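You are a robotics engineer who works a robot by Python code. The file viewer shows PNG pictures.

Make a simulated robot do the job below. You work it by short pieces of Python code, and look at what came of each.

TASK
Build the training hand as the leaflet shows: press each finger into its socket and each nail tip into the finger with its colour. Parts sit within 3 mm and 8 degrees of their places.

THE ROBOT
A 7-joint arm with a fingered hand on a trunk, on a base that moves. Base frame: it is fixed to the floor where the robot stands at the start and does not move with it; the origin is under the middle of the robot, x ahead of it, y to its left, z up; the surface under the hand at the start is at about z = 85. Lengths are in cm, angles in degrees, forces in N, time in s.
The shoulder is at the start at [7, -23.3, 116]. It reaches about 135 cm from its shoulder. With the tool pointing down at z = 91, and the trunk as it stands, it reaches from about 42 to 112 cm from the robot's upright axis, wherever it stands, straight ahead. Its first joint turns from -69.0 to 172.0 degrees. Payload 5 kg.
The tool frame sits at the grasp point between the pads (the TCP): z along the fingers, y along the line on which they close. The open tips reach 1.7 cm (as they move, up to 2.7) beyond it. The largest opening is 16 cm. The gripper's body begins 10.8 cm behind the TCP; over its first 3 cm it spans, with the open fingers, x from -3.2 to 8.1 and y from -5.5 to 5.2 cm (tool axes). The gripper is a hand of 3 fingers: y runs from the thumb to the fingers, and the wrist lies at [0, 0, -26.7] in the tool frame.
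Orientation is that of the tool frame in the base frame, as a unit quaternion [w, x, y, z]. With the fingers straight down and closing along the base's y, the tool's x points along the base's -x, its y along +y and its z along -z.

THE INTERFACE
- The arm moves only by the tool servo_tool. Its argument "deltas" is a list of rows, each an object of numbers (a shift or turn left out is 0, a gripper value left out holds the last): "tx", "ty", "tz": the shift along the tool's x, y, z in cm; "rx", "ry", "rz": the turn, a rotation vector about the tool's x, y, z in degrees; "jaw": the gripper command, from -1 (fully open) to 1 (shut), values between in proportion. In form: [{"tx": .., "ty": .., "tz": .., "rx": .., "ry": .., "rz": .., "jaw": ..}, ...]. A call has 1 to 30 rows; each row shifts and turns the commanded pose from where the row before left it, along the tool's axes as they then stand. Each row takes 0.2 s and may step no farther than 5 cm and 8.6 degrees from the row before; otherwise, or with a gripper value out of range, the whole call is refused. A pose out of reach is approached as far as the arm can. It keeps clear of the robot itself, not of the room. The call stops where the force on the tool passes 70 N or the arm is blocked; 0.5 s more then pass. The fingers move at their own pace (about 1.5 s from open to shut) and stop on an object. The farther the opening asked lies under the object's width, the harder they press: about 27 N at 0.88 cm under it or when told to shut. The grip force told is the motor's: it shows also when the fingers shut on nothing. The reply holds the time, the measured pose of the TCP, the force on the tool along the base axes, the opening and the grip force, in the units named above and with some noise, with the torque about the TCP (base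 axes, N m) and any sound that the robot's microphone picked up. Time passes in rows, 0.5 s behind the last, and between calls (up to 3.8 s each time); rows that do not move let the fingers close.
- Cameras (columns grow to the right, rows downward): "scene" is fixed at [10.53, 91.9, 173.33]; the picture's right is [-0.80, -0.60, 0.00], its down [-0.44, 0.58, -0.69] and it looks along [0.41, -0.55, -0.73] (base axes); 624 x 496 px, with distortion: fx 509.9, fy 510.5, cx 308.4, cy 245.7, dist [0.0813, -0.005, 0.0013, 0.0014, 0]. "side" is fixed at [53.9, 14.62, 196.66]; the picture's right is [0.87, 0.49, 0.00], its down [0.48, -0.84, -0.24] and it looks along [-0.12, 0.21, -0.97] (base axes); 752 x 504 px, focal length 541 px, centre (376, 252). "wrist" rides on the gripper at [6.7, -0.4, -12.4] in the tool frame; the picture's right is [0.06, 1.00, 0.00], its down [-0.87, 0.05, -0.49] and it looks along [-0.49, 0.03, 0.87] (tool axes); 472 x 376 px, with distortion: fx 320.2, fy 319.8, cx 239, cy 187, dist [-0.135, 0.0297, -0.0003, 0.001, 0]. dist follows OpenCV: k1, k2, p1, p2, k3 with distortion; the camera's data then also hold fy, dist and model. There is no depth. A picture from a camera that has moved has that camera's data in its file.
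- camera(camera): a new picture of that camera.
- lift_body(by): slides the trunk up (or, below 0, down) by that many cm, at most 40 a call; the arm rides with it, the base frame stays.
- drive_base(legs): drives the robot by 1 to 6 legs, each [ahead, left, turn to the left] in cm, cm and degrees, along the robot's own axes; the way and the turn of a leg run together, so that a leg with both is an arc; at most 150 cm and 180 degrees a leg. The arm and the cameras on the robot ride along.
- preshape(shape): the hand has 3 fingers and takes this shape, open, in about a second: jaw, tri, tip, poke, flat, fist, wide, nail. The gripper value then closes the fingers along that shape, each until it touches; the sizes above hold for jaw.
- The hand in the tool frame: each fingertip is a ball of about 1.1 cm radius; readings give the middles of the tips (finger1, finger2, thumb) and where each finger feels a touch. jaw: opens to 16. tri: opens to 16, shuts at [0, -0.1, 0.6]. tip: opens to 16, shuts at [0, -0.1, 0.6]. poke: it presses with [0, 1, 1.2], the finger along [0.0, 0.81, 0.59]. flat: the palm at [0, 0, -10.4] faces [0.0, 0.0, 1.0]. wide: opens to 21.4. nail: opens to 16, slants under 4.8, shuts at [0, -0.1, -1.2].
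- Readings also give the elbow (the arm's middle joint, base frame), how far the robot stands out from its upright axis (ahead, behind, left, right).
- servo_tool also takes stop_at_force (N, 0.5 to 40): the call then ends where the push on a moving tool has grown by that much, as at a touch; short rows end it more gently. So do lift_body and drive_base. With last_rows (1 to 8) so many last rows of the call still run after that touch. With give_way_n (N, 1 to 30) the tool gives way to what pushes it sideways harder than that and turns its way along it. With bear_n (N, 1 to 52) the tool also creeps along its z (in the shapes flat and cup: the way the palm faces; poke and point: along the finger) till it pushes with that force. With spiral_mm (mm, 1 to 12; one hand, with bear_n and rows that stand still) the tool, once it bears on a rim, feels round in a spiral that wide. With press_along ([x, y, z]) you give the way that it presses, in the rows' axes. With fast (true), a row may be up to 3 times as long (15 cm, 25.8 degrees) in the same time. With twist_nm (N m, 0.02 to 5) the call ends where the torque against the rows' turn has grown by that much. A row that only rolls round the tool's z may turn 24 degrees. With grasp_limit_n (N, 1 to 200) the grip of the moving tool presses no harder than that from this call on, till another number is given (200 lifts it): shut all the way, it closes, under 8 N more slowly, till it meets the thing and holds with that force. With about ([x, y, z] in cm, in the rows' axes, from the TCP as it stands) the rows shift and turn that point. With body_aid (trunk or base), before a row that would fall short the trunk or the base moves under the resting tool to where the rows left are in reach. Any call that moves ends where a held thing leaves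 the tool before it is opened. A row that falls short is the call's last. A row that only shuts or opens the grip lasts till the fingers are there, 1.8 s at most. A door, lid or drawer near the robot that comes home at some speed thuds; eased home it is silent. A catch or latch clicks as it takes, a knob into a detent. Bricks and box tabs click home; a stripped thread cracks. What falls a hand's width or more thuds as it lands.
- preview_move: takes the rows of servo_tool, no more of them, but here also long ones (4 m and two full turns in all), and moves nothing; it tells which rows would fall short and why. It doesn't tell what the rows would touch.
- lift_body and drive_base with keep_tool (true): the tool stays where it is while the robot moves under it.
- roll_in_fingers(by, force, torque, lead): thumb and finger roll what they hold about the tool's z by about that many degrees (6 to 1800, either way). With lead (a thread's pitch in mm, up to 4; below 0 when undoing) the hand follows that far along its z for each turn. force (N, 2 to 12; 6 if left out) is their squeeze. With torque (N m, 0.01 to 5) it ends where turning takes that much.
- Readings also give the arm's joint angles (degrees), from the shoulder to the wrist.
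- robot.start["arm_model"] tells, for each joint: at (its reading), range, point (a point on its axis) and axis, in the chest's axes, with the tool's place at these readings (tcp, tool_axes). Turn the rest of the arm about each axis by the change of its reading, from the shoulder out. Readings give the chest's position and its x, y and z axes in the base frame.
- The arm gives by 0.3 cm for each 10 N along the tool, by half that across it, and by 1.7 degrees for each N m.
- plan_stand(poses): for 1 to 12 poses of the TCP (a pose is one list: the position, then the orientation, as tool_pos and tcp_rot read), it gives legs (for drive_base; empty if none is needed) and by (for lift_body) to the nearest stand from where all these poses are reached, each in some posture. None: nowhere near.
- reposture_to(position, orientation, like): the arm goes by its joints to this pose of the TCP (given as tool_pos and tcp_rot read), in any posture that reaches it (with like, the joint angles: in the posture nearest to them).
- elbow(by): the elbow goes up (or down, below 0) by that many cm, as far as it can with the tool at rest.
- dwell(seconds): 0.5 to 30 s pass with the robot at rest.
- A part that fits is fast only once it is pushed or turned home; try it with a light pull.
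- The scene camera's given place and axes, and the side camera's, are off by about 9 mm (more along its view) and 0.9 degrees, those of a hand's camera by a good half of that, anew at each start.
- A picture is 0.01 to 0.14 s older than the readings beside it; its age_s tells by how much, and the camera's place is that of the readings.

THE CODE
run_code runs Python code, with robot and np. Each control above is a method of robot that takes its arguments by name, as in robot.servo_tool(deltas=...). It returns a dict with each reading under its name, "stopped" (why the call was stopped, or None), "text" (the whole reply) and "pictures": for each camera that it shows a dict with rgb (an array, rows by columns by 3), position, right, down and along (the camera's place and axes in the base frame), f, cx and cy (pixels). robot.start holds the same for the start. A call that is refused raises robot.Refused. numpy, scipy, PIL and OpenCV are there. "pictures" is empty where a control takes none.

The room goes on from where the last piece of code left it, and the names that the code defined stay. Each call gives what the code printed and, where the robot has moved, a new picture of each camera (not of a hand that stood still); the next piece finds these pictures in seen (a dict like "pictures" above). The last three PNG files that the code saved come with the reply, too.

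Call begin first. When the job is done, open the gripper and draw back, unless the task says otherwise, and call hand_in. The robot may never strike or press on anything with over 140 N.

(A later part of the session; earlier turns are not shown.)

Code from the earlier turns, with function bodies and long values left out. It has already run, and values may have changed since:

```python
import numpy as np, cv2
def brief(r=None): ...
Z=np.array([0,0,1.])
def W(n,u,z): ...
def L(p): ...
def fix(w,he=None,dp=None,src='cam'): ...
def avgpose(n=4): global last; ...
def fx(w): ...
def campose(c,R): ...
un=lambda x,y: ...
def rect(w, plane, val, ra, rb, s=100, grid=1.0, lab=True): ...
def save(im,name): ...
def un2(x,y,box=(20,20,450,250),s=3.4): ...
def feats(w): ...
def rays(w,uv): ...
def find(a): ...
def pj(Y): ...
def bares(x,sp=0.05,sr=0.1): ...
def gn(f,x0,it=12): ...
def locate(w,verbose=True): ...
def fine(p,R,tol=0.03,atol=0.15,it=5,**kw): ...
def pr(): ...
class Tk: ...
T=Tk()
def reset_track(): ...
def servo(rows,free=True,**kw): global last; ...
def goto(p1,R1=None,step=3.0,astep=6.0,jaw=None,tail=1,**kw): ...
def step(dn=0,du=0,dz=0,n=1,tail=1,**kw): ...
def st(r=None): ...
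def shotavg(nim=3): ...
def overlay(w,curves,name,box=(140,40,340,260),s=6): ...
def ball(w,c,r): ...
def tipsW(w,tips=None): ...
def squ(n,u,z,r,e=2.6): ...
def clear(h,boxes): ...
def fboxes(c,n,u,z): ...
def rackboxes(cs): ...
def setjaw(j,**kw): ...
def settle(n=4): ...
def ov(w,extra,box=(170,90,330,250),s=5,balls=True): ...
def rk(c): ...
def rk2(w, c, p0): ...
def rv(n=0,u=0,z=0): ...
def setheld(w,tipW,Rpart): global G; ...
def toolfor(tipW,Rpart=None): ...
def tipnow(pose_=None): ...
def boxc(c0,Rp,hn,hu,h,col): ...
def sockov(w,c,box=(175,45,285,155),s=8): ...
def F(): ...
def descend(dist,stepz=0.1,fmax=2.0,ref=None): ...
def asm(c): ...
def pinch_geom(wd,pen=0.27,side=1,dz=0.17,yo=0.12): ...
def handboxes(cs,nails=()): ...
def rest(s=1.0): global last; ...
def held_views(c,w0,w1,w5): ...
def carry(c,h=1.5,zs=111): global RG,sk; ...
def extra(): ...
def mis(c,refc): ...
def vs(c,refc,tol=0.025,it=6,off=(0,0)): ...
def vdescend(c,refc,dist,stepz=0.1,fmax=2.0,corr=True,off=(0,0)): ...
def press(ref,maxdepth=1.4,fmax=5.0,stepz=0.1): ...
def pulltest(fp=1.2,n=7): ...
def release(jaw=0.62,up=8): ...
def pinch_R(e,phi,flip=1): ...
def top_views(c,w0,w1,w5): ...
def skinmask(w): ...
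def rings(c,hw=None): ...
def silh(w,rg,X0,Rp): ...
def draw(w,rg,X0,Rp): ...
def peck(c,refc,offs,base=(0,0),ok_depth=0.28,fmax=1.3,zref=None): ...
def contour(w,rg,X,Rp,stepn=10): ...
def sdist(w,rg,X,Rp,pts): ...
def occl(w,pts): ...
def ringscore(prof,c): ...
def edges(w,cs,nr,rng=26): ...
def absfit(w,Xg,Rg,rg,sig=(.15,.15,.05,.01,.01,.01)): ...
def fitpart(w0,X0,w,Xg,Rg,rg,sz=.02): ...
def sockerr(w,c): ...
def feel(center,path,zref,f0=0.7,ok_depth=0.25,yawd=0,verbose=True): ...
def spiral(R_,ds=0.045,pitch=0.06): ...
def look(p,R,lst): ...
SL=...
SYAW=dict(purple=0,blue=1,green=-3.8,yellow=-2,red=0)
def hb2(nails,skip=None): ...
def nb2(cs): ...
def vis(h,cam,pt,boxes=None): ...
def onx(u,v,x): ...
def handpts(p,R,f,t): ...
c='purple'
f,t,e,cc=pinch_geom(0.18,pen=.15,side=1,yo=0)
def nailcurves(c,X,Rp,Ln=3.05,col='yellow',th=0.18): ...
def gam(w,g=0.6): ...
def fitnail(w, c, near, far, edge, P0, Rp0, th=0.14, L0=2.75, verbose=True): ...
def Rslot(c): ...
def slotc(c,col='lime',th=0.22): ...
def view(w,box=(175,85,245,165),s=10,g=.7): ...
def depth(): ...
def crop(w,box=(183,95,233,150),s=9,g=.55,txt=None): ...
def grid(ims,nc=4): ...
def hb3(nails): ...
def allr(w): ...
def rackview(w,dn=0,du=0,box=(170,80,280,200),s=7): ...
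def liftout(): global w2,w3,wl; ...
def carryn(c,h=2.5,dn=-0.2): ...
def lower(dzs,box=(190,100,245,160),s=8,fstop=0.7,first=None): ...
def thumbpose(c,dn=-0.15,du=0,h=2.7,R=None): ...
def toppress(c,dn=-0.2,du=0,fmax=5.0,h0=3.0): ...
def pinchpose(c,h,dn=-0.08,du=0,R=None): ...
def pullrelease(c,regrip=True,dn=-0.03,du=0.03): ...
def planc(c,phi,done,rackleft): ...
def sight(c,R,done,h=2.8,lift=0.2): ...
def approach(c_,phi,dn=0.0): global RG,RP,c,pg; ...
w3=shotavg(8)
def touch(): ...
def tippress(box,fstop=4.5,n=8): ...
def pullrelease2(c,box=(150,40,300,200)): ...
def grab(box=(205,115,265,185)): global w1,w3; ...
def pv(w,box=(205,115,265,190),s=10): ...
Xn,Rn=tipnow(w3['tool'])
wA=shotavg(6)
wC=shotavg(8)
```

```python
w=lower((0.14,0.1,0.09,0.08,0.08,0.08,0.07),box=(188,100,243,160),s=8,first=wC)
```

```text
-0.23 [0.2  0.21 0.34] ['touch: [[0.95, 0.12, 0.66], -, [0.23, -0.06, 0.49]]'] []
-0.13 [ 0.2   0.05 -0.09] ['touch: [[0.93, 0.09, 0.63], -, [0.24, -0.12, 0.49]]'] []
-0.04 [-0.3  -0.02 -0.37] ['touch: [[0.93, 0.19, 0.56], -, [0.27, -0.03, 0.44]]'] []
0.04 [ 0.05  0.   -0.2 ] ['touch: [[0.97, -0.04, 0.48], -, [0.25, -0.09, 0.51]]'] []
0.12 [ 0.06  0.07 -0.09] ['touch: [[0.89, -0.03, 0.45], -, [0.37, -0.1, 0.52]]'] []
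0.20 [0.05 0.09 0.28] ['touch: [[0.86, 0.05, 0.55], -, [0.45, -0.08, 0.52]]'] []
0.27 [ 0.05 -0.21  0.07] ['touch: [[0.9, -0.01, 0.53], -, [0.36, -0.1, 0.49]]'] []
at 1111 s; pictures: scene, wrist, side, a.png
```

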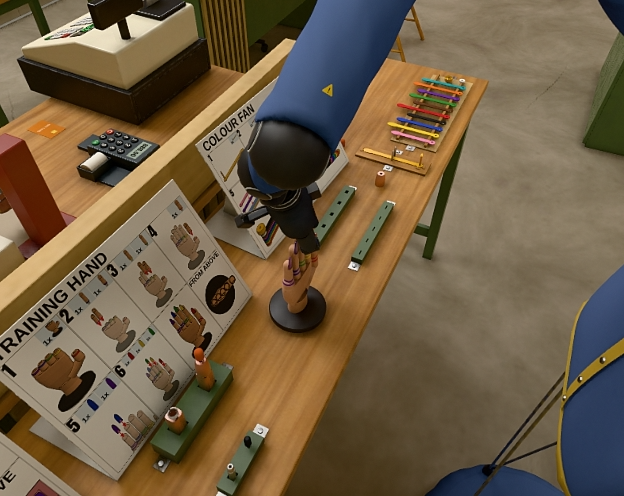

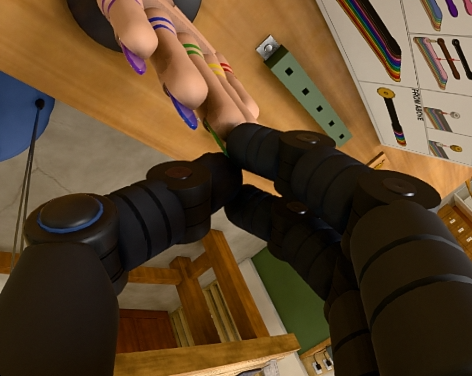

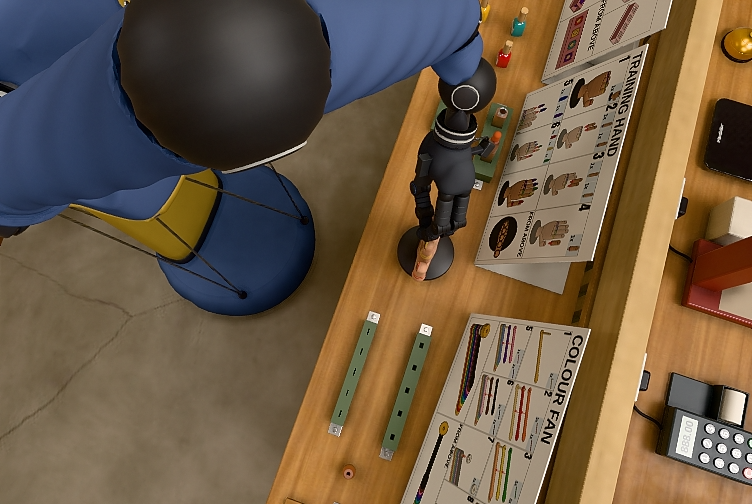

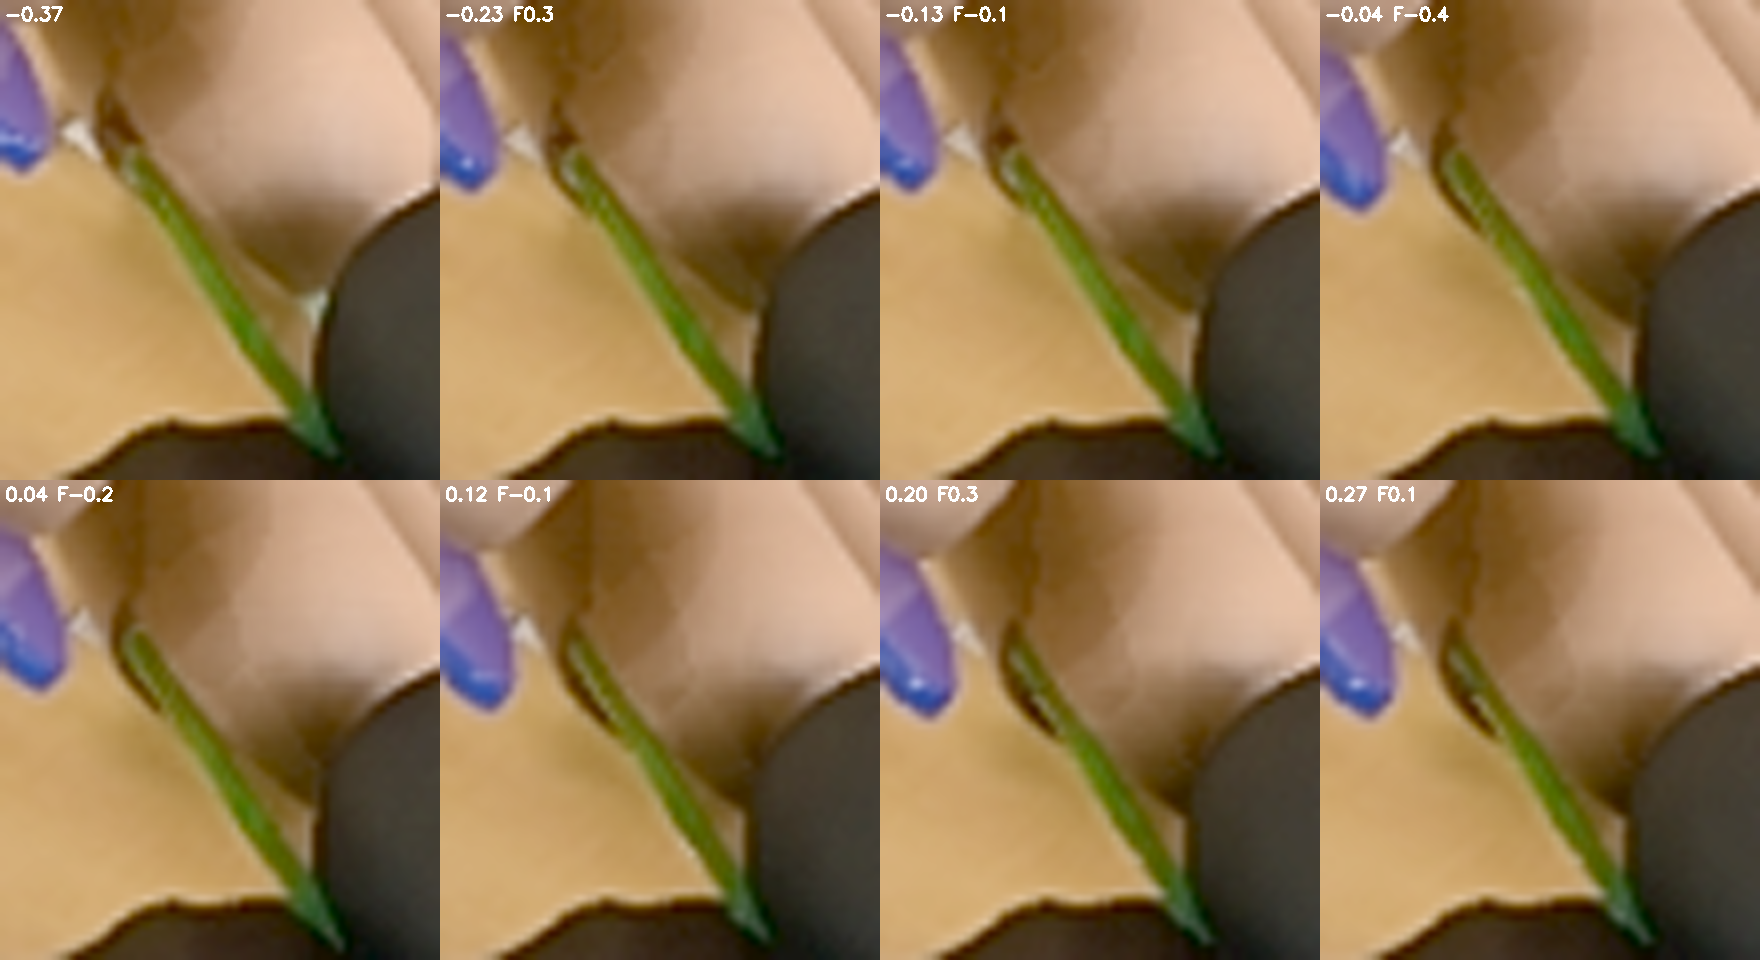

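```python
servo([{'jaw':1},{},{},{}],grasp_limit_n=8,free=False); print(F(),extra())
w=lower([0.05]*8,box=(190,105,255,180),s=7,fstop=3.3); st(); print(L(T.p+T.R@cc)-SL[c])
```

```text
[-0.18  0.13 -0.35] []
0.32 [-0.43 -0.14  0.66] ['touch: [[0.9, -0.03, 0.54], -, [0.17, -0.13, 0.51]]'] []
0.37 [-0.56 -0.05  1.02] ['touch: [[1.0, 0.01, 0.52], -, [0.2, -0.06, 0.48]]'] []
0.42 [-2.17 -0.03  2.9 ] ['touch: [[1.02, 0.03, 0.59], -, [0.25, -0.1, 0.5]]'] []
0.47 [-2.09  0.05  2.67] ['touch: [[1.01, -0.02, 0.57], -, [0.34, -0.07, 0.55]]'] []
0.52 [-2.32 -1.55  5.19] ['touch: [[1.34, 0.1, 0.94], -, [0.25, -0.02, 0.54]]'] []
cmd [ 56.38  30.6  108.37] nuz [ 56.33  30.74 108.44] rot [ 0.04  0.14 -3.73] F [-2.32 -1.55  5.19] T [-0.01 -0.07  0.  ] open 0.02 ff 7.7 [[1.52, 0.6, 0.59], [-1.47, 0.53, 0.55], [-0.01, -0.68, 0.35]] ['touch: [[1.34, 0.1, 0.94], -, [0.25, -0.02, 0.54]]']
[ 0.22 -0.09  2.27]
at 1118 s; pictures: scene, wrist, side, a.png
```

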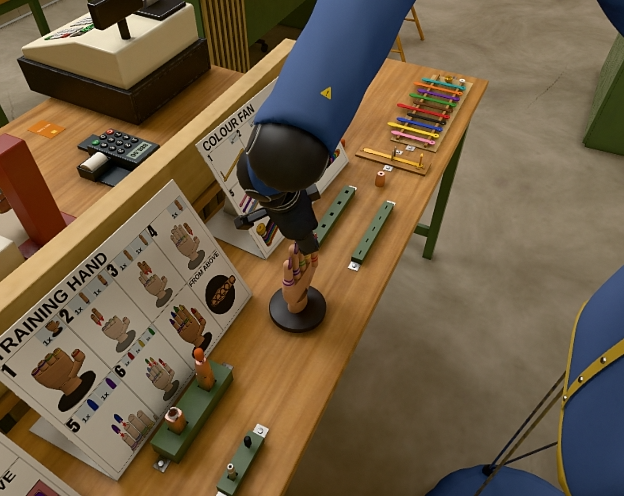

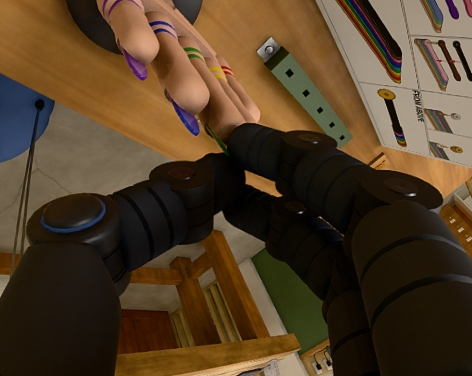

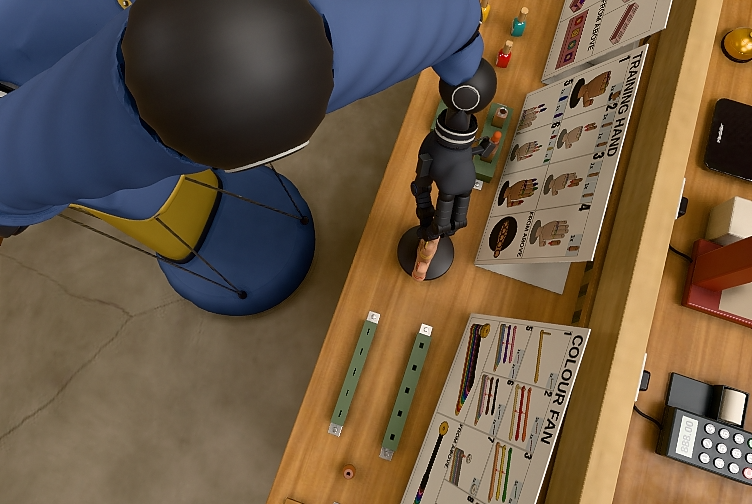

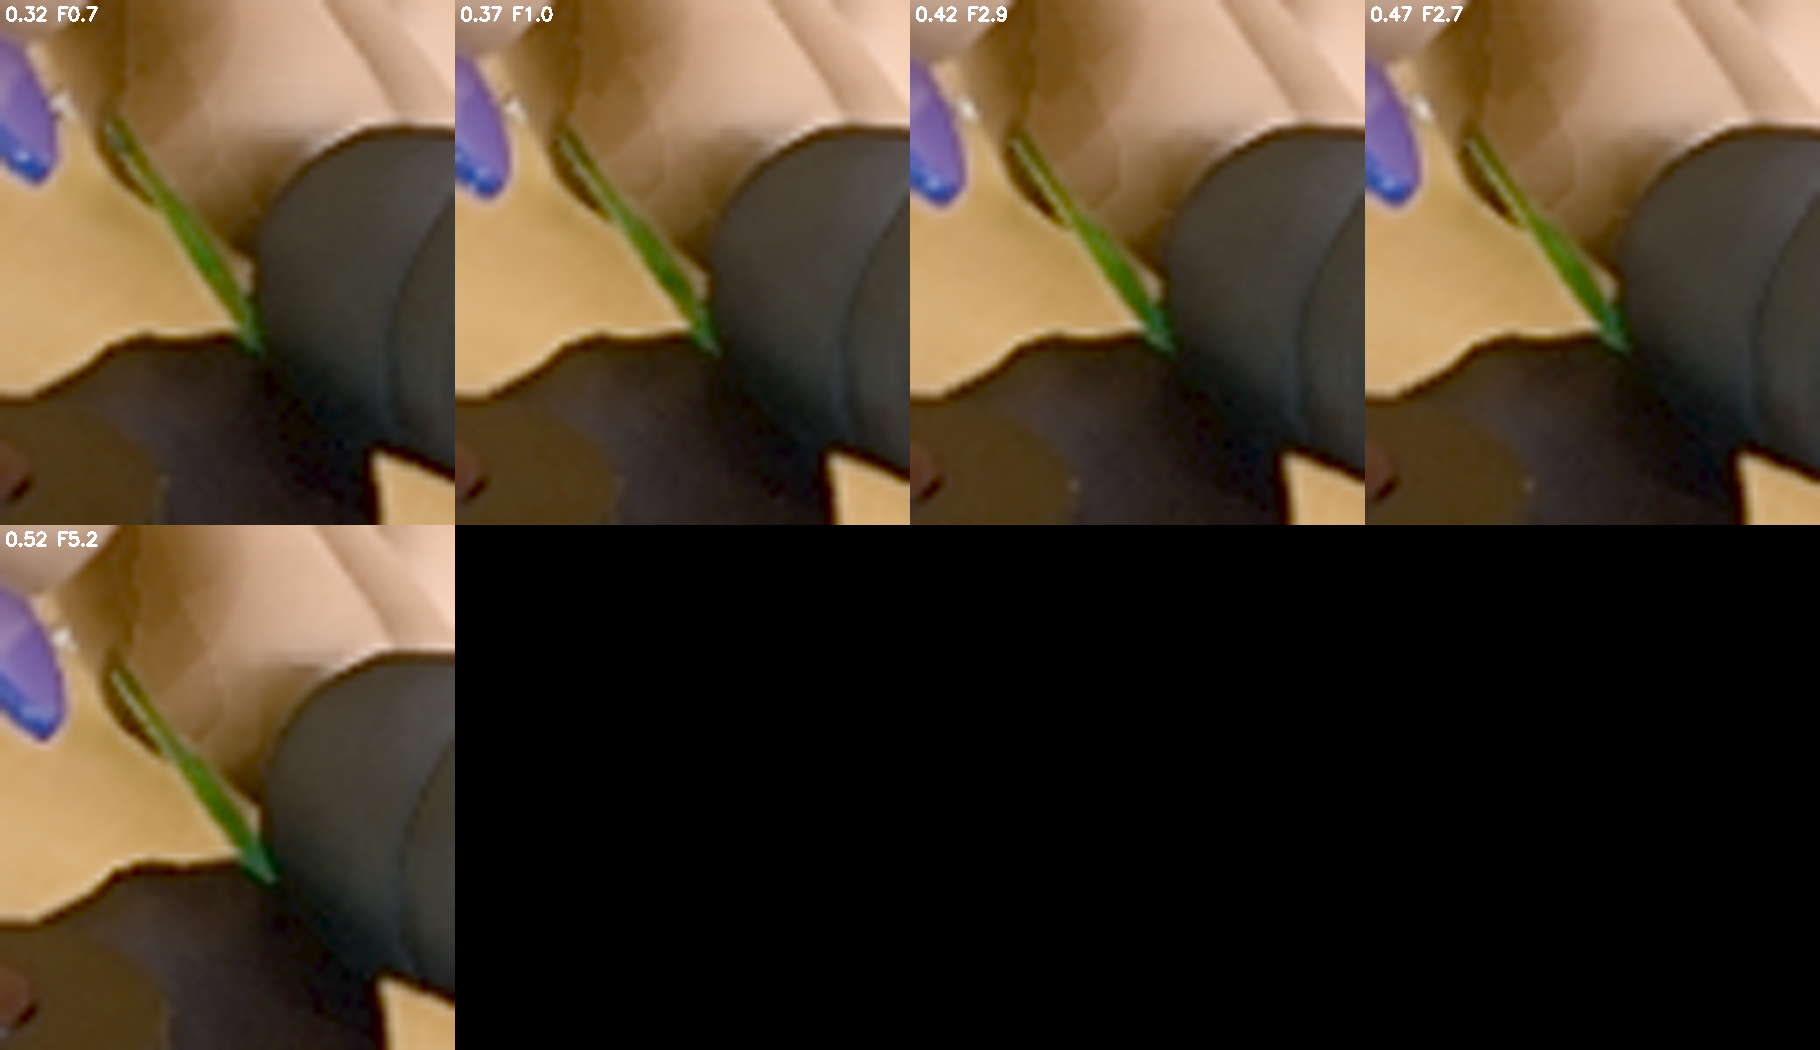

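```python
step(dz=0.15,dn=-0.1,tail=4,free=False); print(F(),extra())
step(dn=-0.17,du=0.05,tail=4,free=False); print(F(),extra())
w=lower([0.045]*6,box=(190,105,255,180),s=7,fstop=3.6); st(); print(L(T.p+T.R@cc)-SL[c])
```

```text
[ 0.37 -0.77  2.1 ] []
[ 2.6  -1.08  1.6 ] []
0.42 [ 3.9  -0.86  3.51] ['touch: [[1.38, 0.44, 1.32], -, -]'] []
0.46 [ 3.91 -0.36  3.32] ['touch: [[1.33, 0.32, 1.33], -, -]'] []
0.51 [ 2.06 -0.93  6.31] ['touch: [[1.54, 0.4, 1.35], -, -]'] []
cmd [ 56.11  30.65 108.38] nuz [ 56.16  30.78 108.56] rot [ 0.09 -0.1  -3.77] F [ 2.06 -0.93  6.31] T [-0.04 -0.15 -0.01] open 0.02 ff 8.2 [[1.5, 0.79, 0.62], [-1.47, 0.53, 0.55], [-0.01, -0.68, 0.35]] ['touch: [[1.54, 0.4, 1.35], -, -]']
[-0.05 -0.04  2.29]
at 1123 s; pictures: scene, wrist, side, a.png
```

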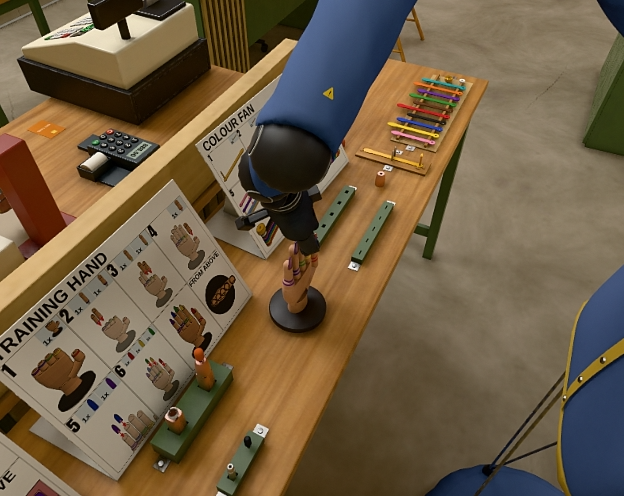

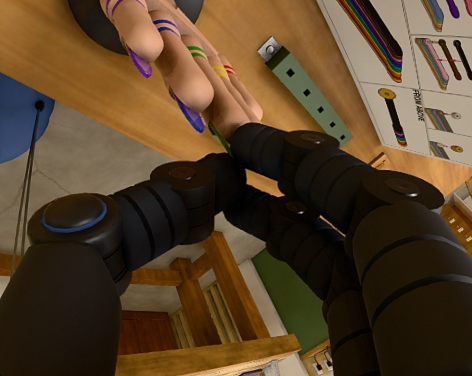

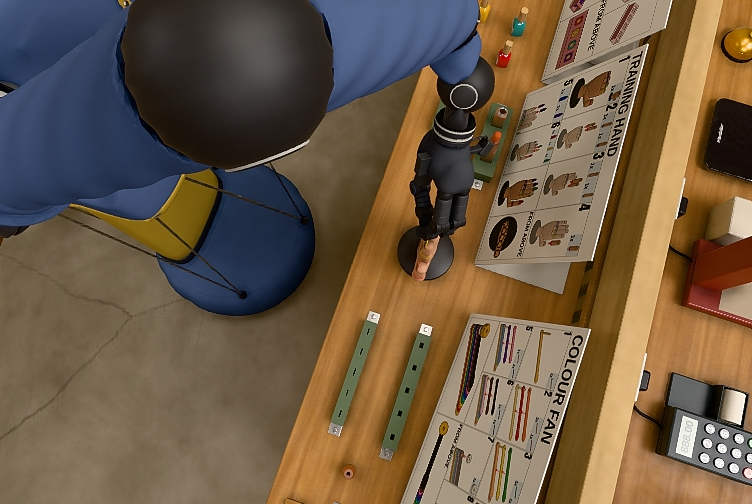

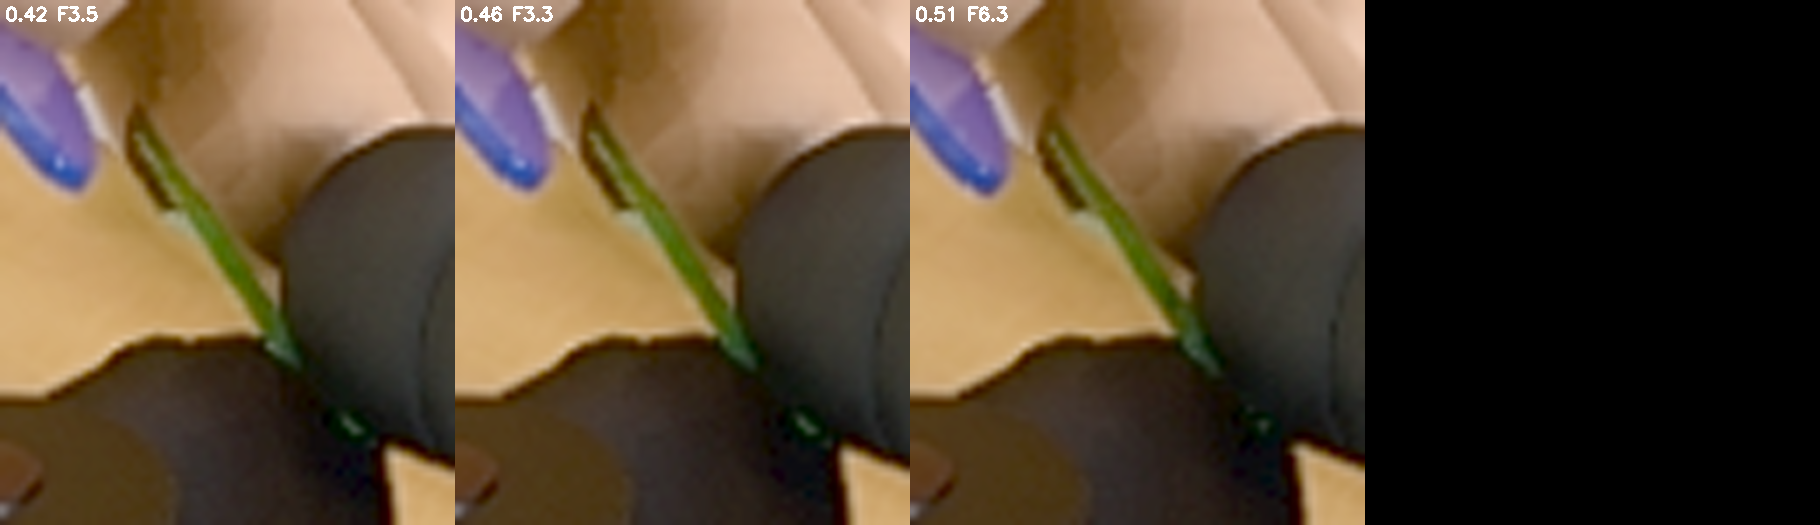

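```python
d=T.R.T@W(0.04,0,0.14); row=dict(tx=float(d[0]),ty=float(d[1]),tz=float(d[2]))
servo([{'jaw':0.93,**row},row,row,{},{},{}],grasp_limit_n=4,free=False); print(F(),extra())
rest(.6); wr2=shotavg(6); st()
save(np.hstack([crop(wr2,box=(190,105,260,185),s=10),pv(wr2,box=(190,105,260,185))]),'b.png'); print(L(T.p+T.R@cc)-SL[c])
```

```text
[ 0.12 -0.1   0.23] []
cmd [ 56.23  30.65 108.8 ] nuz [ 56.15  30.71 108.68] rot [ 0.25  0.2  -3.74] F [0.01 0.01 0.18] T [-0.02  0.01  0.01] open 0.36 ff 0.0 [[1.48, 1.36, 0.61], [-1.54, 1.29, 0.68], [-0.02, -1.48, 0.52]] []
[ 0.07 -0.04  2.71]
at 1125 s; pictures: scene, wrist, side, b.png
```

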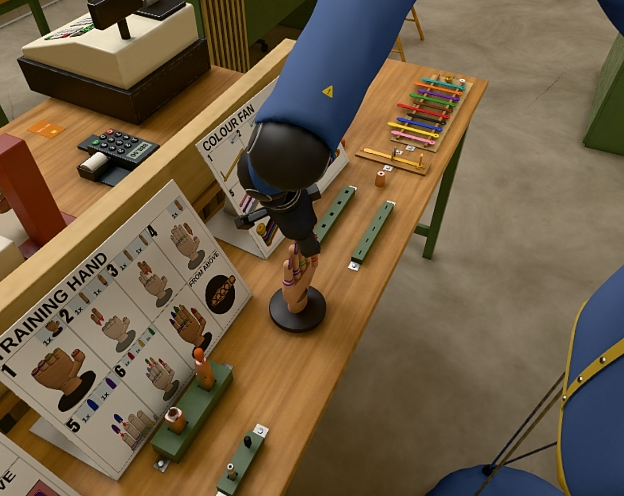

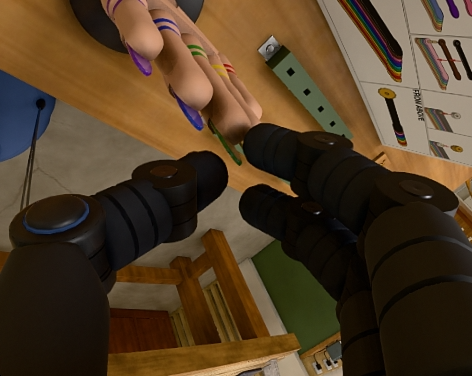

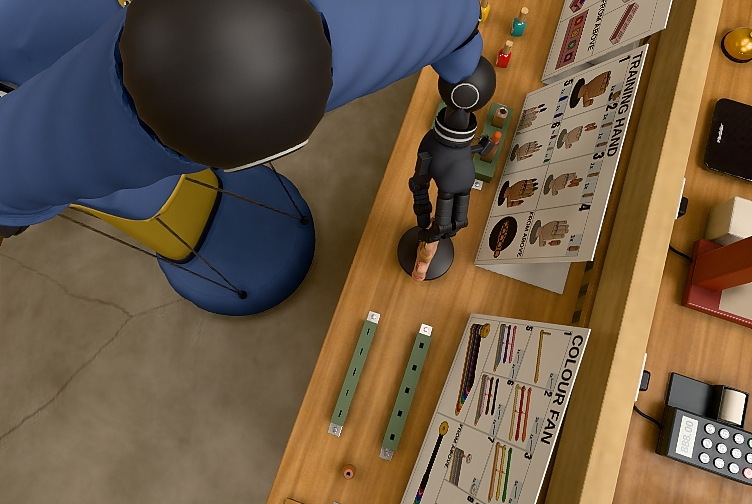

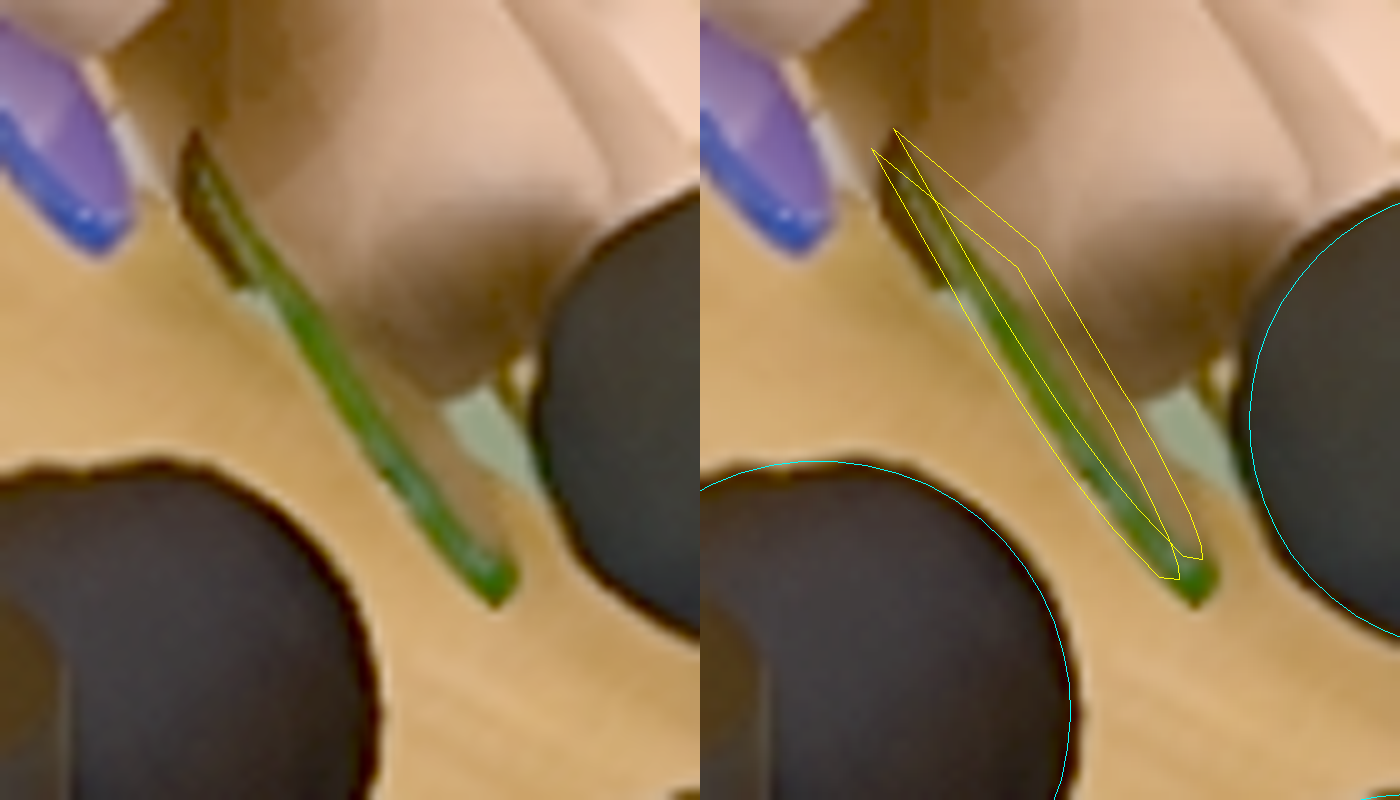

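```python
step(dz=0.06,du=-0.03,tail=3)
print(tippress((195,105,255,180))); st()
```

```text
4 [-0.1   0.08  0.17] [-0.21  0.3   0.07] [] ['touch: [[0.86, 0.24, 0.58], -, [0.23, 0.01, 0.55]]'] [[1.52, 0.73, 0.72], [-1.54, 0.61, 0.61], [-0.01, -0.69, 0.53]]
9 [-0.02 -0.01  0.01] [ 0.18 -0.3  -0.12] [] ['touch: [[0.97, 0.1, 0.55], -, [0.16, 0.0, 0.52]]'] [[1.47, 0.68, 0.6], [-1.5, 0.45, 0.43], [0.03, -0.71, 0.36]]
h 2.69 [ 0.12 -0.15  0.19] ['touch: [[0.93, 0.06, 0.46], -, [0.04, -0.04, 0.48]]'] []
h 2.64 [0.28 0.09 0.11] ['touch: [[0.88, 0.14, 0.56], -, [0.09, 0.01, 0.46]]'] []
h 2.60 [ 0.5  -0.14 -0.31] ['touch: [[0.88, -0.01, 0.52], -, [0.1, 0.04, 0.49]]'] ['heard: snap']
True
cmd [ 56.25  30.64 108.69] nuz [ 56.23  30.7  108.64] rot [ 0.25  0.2  -3.74] F [ 0.5  -0.14 -0.31] T [-0.01  0.01  0.03] open 0.01 ff 8.6 [[1.49, 0.6, 0.63], [-1.5, 0.45, 0.43], [0.03, -0.71, 0.36]] ['touch: [[0.88, -0.01, 0.52], -, [0.1, 0.04, 0.49]]', 'heard: snap']
at 1132 s; pictures: scene, wrist, side, b.png
```

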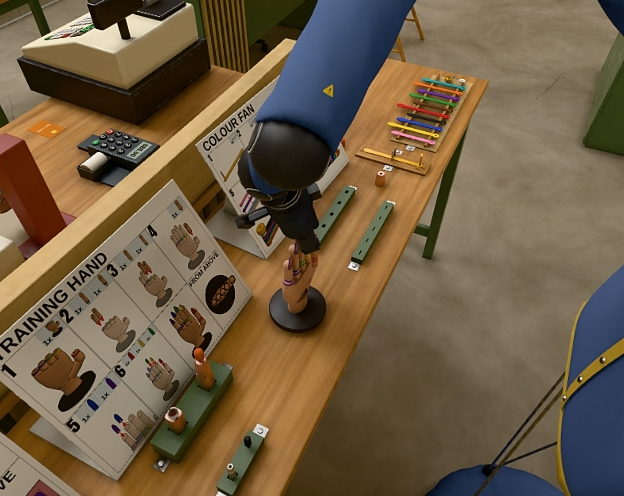

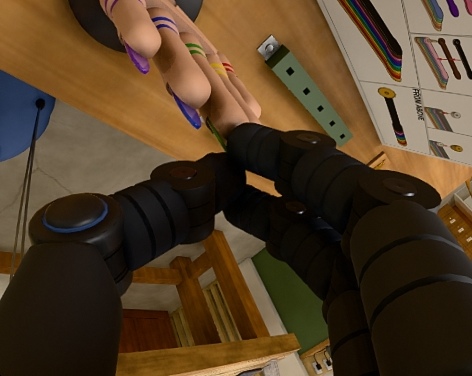

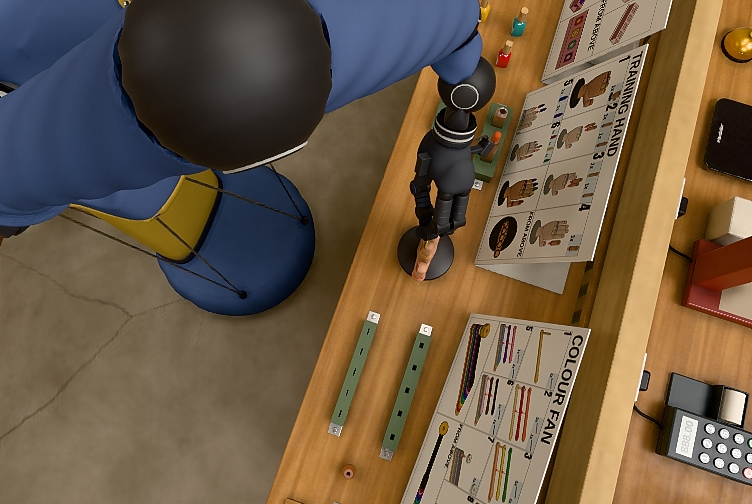

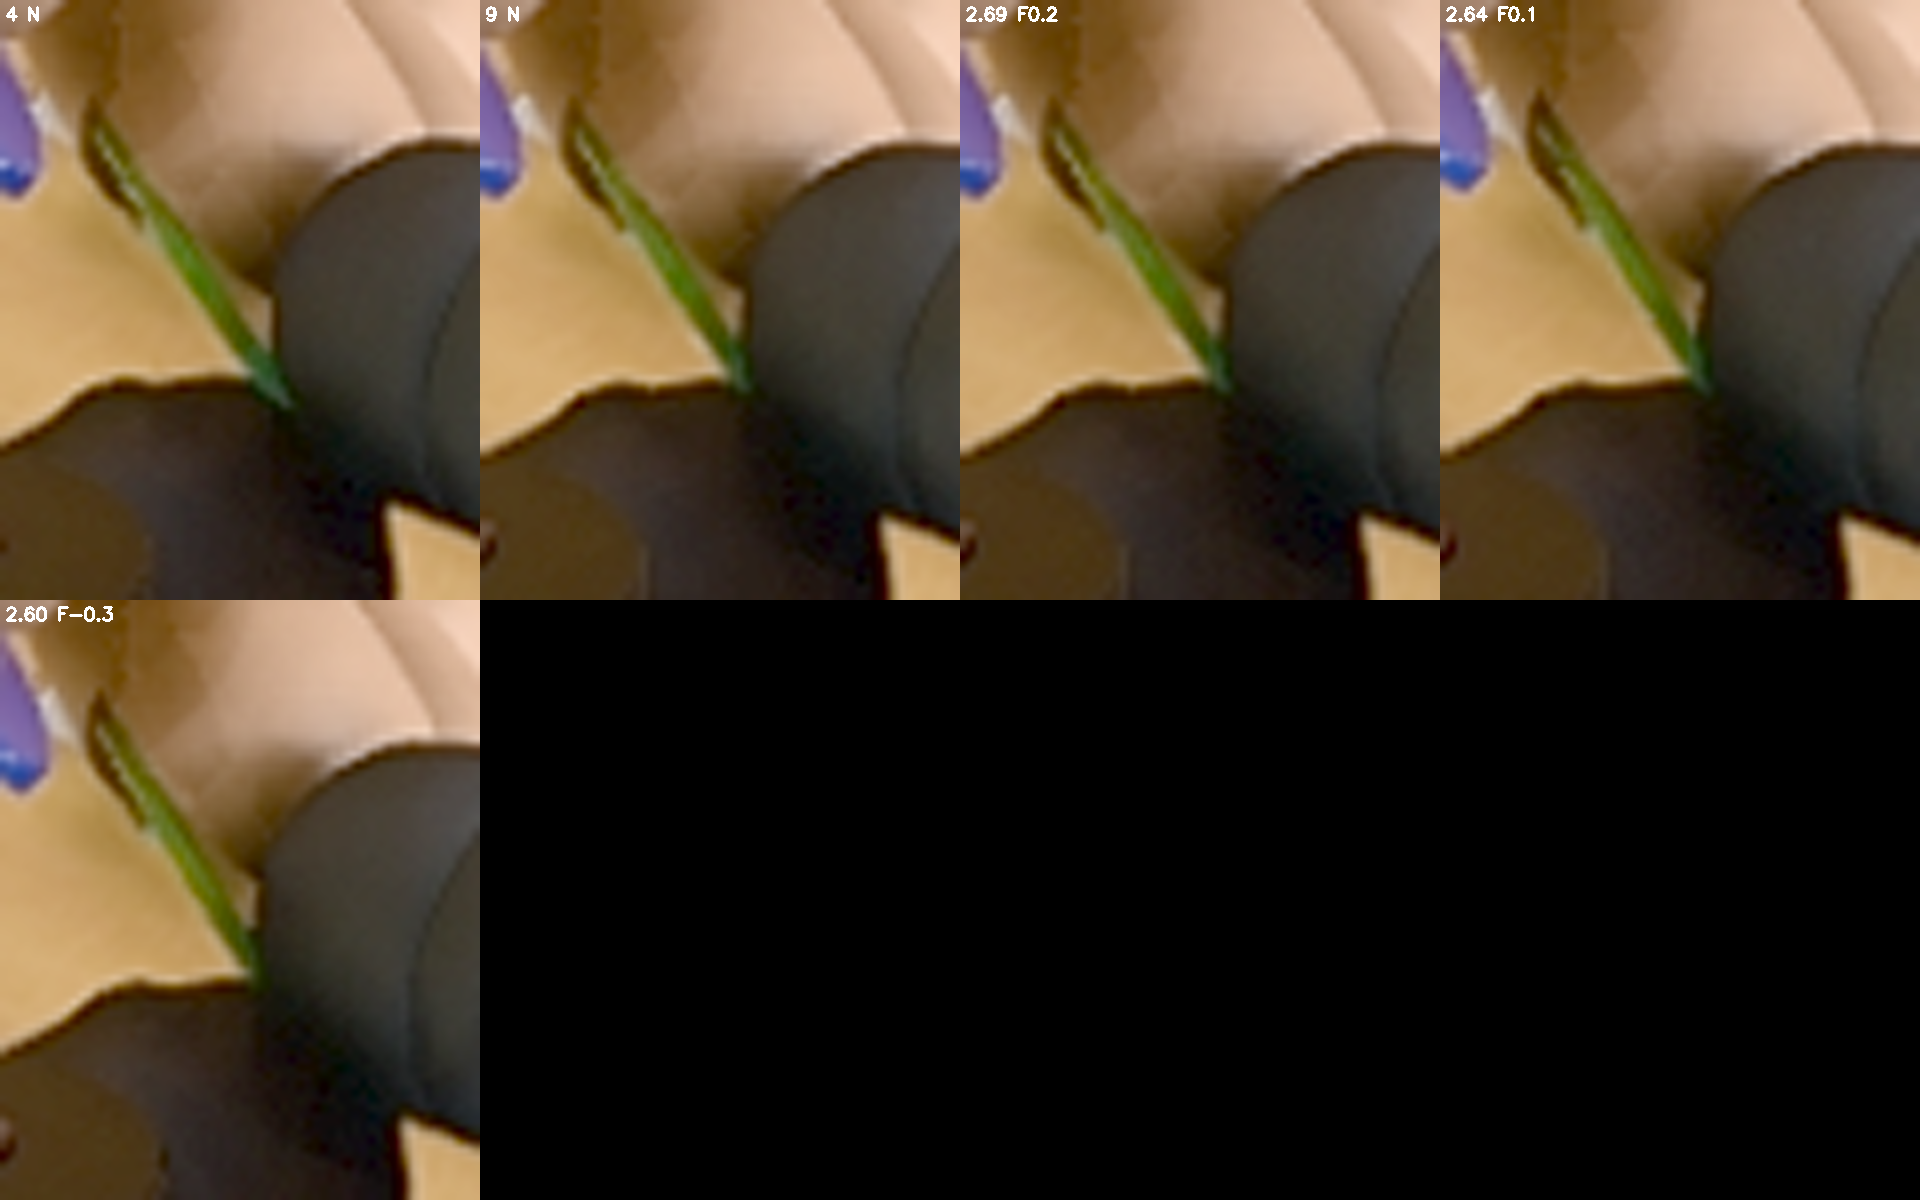

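```python
def pull3(c,h=2.5,dn=0.06,du=-0.05):
    servo([{'jaw':0.93},{},{},{}],grasp_limit_n=4,free=False); print(F(),extra())
    goto(*pinchpose(c,h,dn=dn,du=du),step=.15,tail=3); print(F())
    servo([{'jaw':1},{},{},{}],grasp_limit_n=4,free=False); print(F(),touch(),extra())
    if np.linalg.norm(F())<1.8:
        servo([{'jaw':1},{},{}],grasp_limit_n=6,free=False)
        for k in range(5):
            step(dz=0.07,tail=6,free=False); print('pull',k,F(),extra())
            if F()[2]<-0.9: break
    servo([{'jaw':0.93},{},{},{}],grasp_limit_n=4,free=False); print(F(),extra())
    step(dz=0.6,n=3,tail=3,free=False); print(F())
    step(dz=1.4,n=4,tail=2); rest(.6); st()
    return shotavg(5)
wq6=pull3(c)
DONE=['purple','blue','red','yellow','green']
def allov(w,box,s=6,dn=-.04):
    cur=sum([nailcurves(k,W(*SL[k])+W(dn,0,0),Rslot(k),Ln=2.7,th=0.14) for k in DONE],[])
    return np.hstack([ov(gam(w,.7),[],box=box,s=s,balls=False),ov(gam(w,.7),cur,box=box,s=s,balls=False)])
save(allov(wq6,(110,10,270,180)),'a.png')
```

```text
[ 0.12 -0.13  0.23] []
[ 0.05 -0.01  0.11]
[ 0.25 -0.26  0.11] ['touch: [[0.87, 0.08, 0.58], -, [-0.04, -0.07, 0.46]]'] []
pull 0 [-0.08 -0.81 -0.17] []
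pull 1 [-0.   -0.64 -0.44] []
pull 2 [ 0.2   0.17 -0.74] []
pull 3 [ 0.29 -0.02 -2.29] []
[ 0.25 -0.19 -0.67] []
[ 0.43 -0.01  0.3 ]
cmd [ 56.18  30.59 110.87] nuz [ 56.03  30.56 110.84] rot [ 0.28  0.19 -3.79] F [-0.19 -0.34 -0.14] T [ 0.04  0.02 -0.01] open 0.62 ff 0.0 [[1.49, 1.29, 0.58], [-1.46, 1.34, 0.55], [0.03, -1.54, 0.39]] []
at 1149 s; pictures: scene, wrist, side, a.png
```

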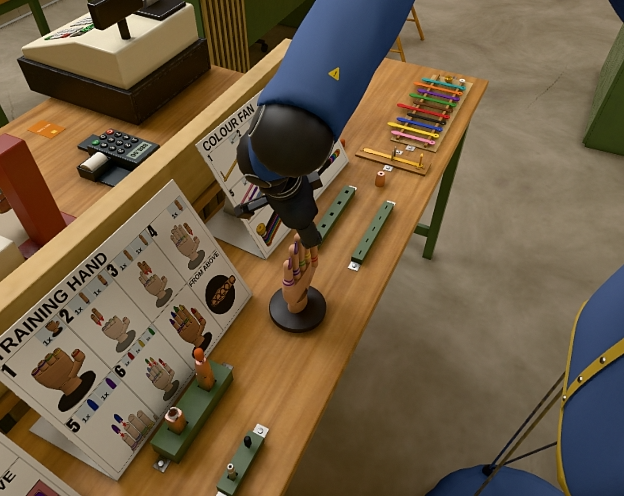

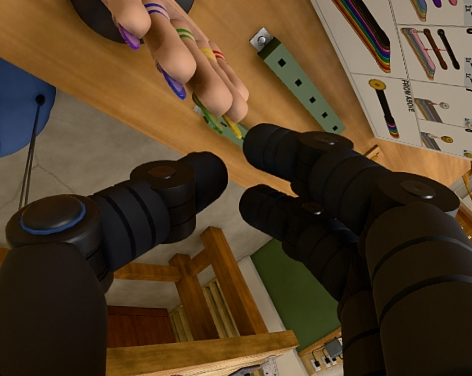

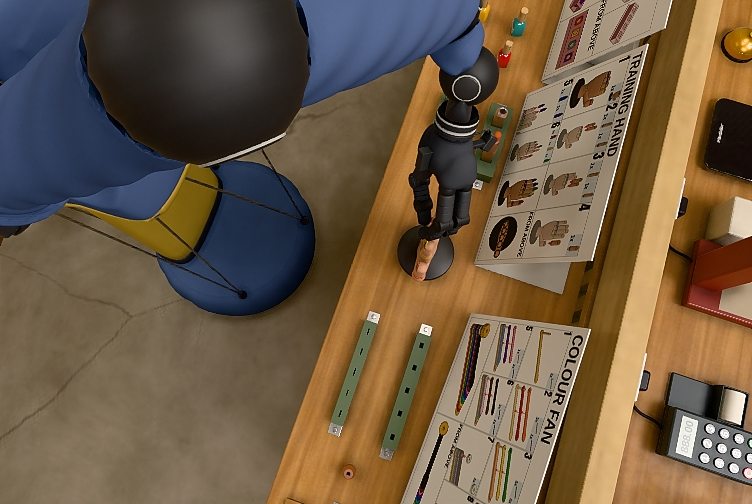

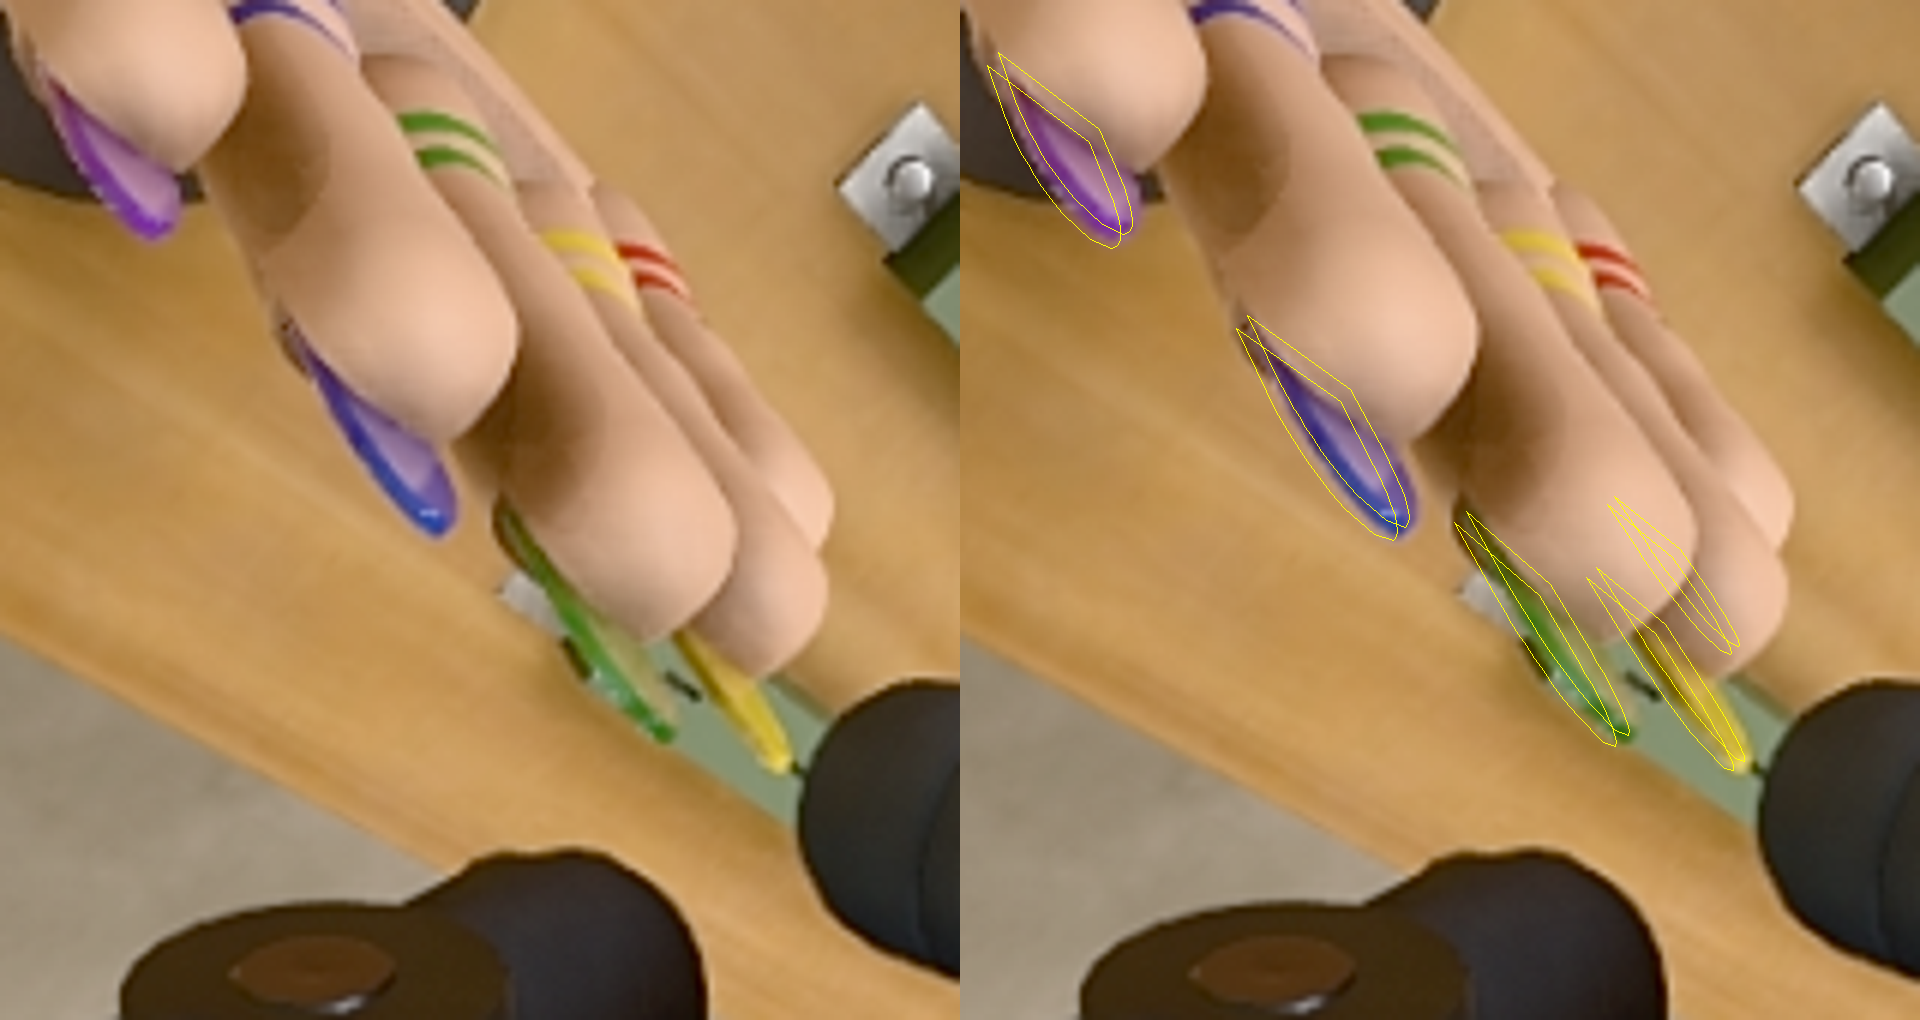

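```python
for k in ('yellow','red'):
    for phi in (-20,-25,-30):
        R=rv(0,0,SYAW[k])@pinch_R(e,phi,-1); p,_=pinchpose(k,2.5,dn=-0.03,du=0,R=R)
        bx={a:b for a,b in hb3([x for x in DONE if x!=k]).items() if a!=k+'_up'}
        print(k,phi,[min(clear(handpts(p+dz*Z,R,f+[0,o,0],t-[0,o,0]),bx)[0]+(float(dz),) for dz in np.arange(0,10,.5)) for o in (0,.6)])
```

```text
yellow -20 [(0.45, 'f1', 'green_up', 0.0), (0.78, 'th', 'green_lo', 0.0)]
yellow -25 [(0.45, 'f1', 'green_up', 0.0), (0.77, 'th', 'green_lo', 0.0)]
yellow -30 [(0.45, 'f1', 'green_up', 0.0), (0.76, 'th', 'green_lo', 0.0)]
red -20 [(1.05, 'th', 'yellow_lo', 0.0), (1.16, 'th', 'yellow_lo', 0.0)]
red -25 [(1.01, 'th', 'yellow_lo', 0.0), (1.15, 'th', 'yellow_lo', 0.0)]
red -30 [(0.98, 'th', 'yellow_lo', 0.0), (1.14, 'th', 'yellow_lo', 0.0)]
at 1149 s; pictures: none, as the robot has not moved
```

```python
def pulltestn(k,phi,h=2.5,dn=-0.02,du=0.0):
    global c
    c=k; R=rv(0,0,SYAW[k])@pinch_R(e,phi,-1); p,_=pinchpose(k,h,dn=dn,du=du,R=R)
    goto(W(*L(T.p)[:2],112.5),step=1.5); goto(W(*L(p)[:2],112.5),R,step=1.0,astep=3); setjaw(0.9)
    r=goto(p+2.0*Z,R,step=1.0,stop_at_force=3); assert not r['stopped'],r['stopped']
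    settle(4); r=goto(p+0.2*Z,R,step=.3,stop_at_force=2,tail=3); assert not r['stopped'],r['stopped']
    print('above',F()); assert np.linalg.norm(F())<1.2
    rest(.5); w=shotavg(5)
    w2=pull3(k,h=h,dn=dn,du=du)
    save(np.hstack([pv(w,box=(190,105,265,190),s=8),ov(gam(w2,.55),nailcurves(k,W(*SL[k])+W(-.04,0,0),Rslot(k),Ln=2.7,th=.14),box=(185,85,260,170),s=8,balls=False)]),'a.png')
pulltestn('yellow',-30)
```

```text
above [-0.25 -0.09 -0.17]
[-0.01 -0.19 -0.07] []
[-0.04  0.15  0.  ]
[ 0.56 -0.36  0.02] ['touch: [[0.95, 0.12, 0.84], -, [0.21, -0.08, 0.52]]'] []
pull 0 [-0.11 -0.68  0.29] []
pull 1 [ 0.24 -1.02 -1.09] []
[ 0.31 -0.27 -0.57] []
[-0.3  -0.43 -0.04]
cmd [ 56.19  28.31 109.52] nuz [ 56.18  28.4  109.56] rot [ 0.06 -0.03 -2.09] F [-0.38 -0.25 -0.06] T [-0.02  0.    0.03] open 0.52 ff 0.0 [[1.54, 1.24, 0.55], [-1.5, 1.32, 0.65], [-0.02, -1.41, 0.52]] []
at 1171 s; pictures: scene, wrist, side, a.png
```

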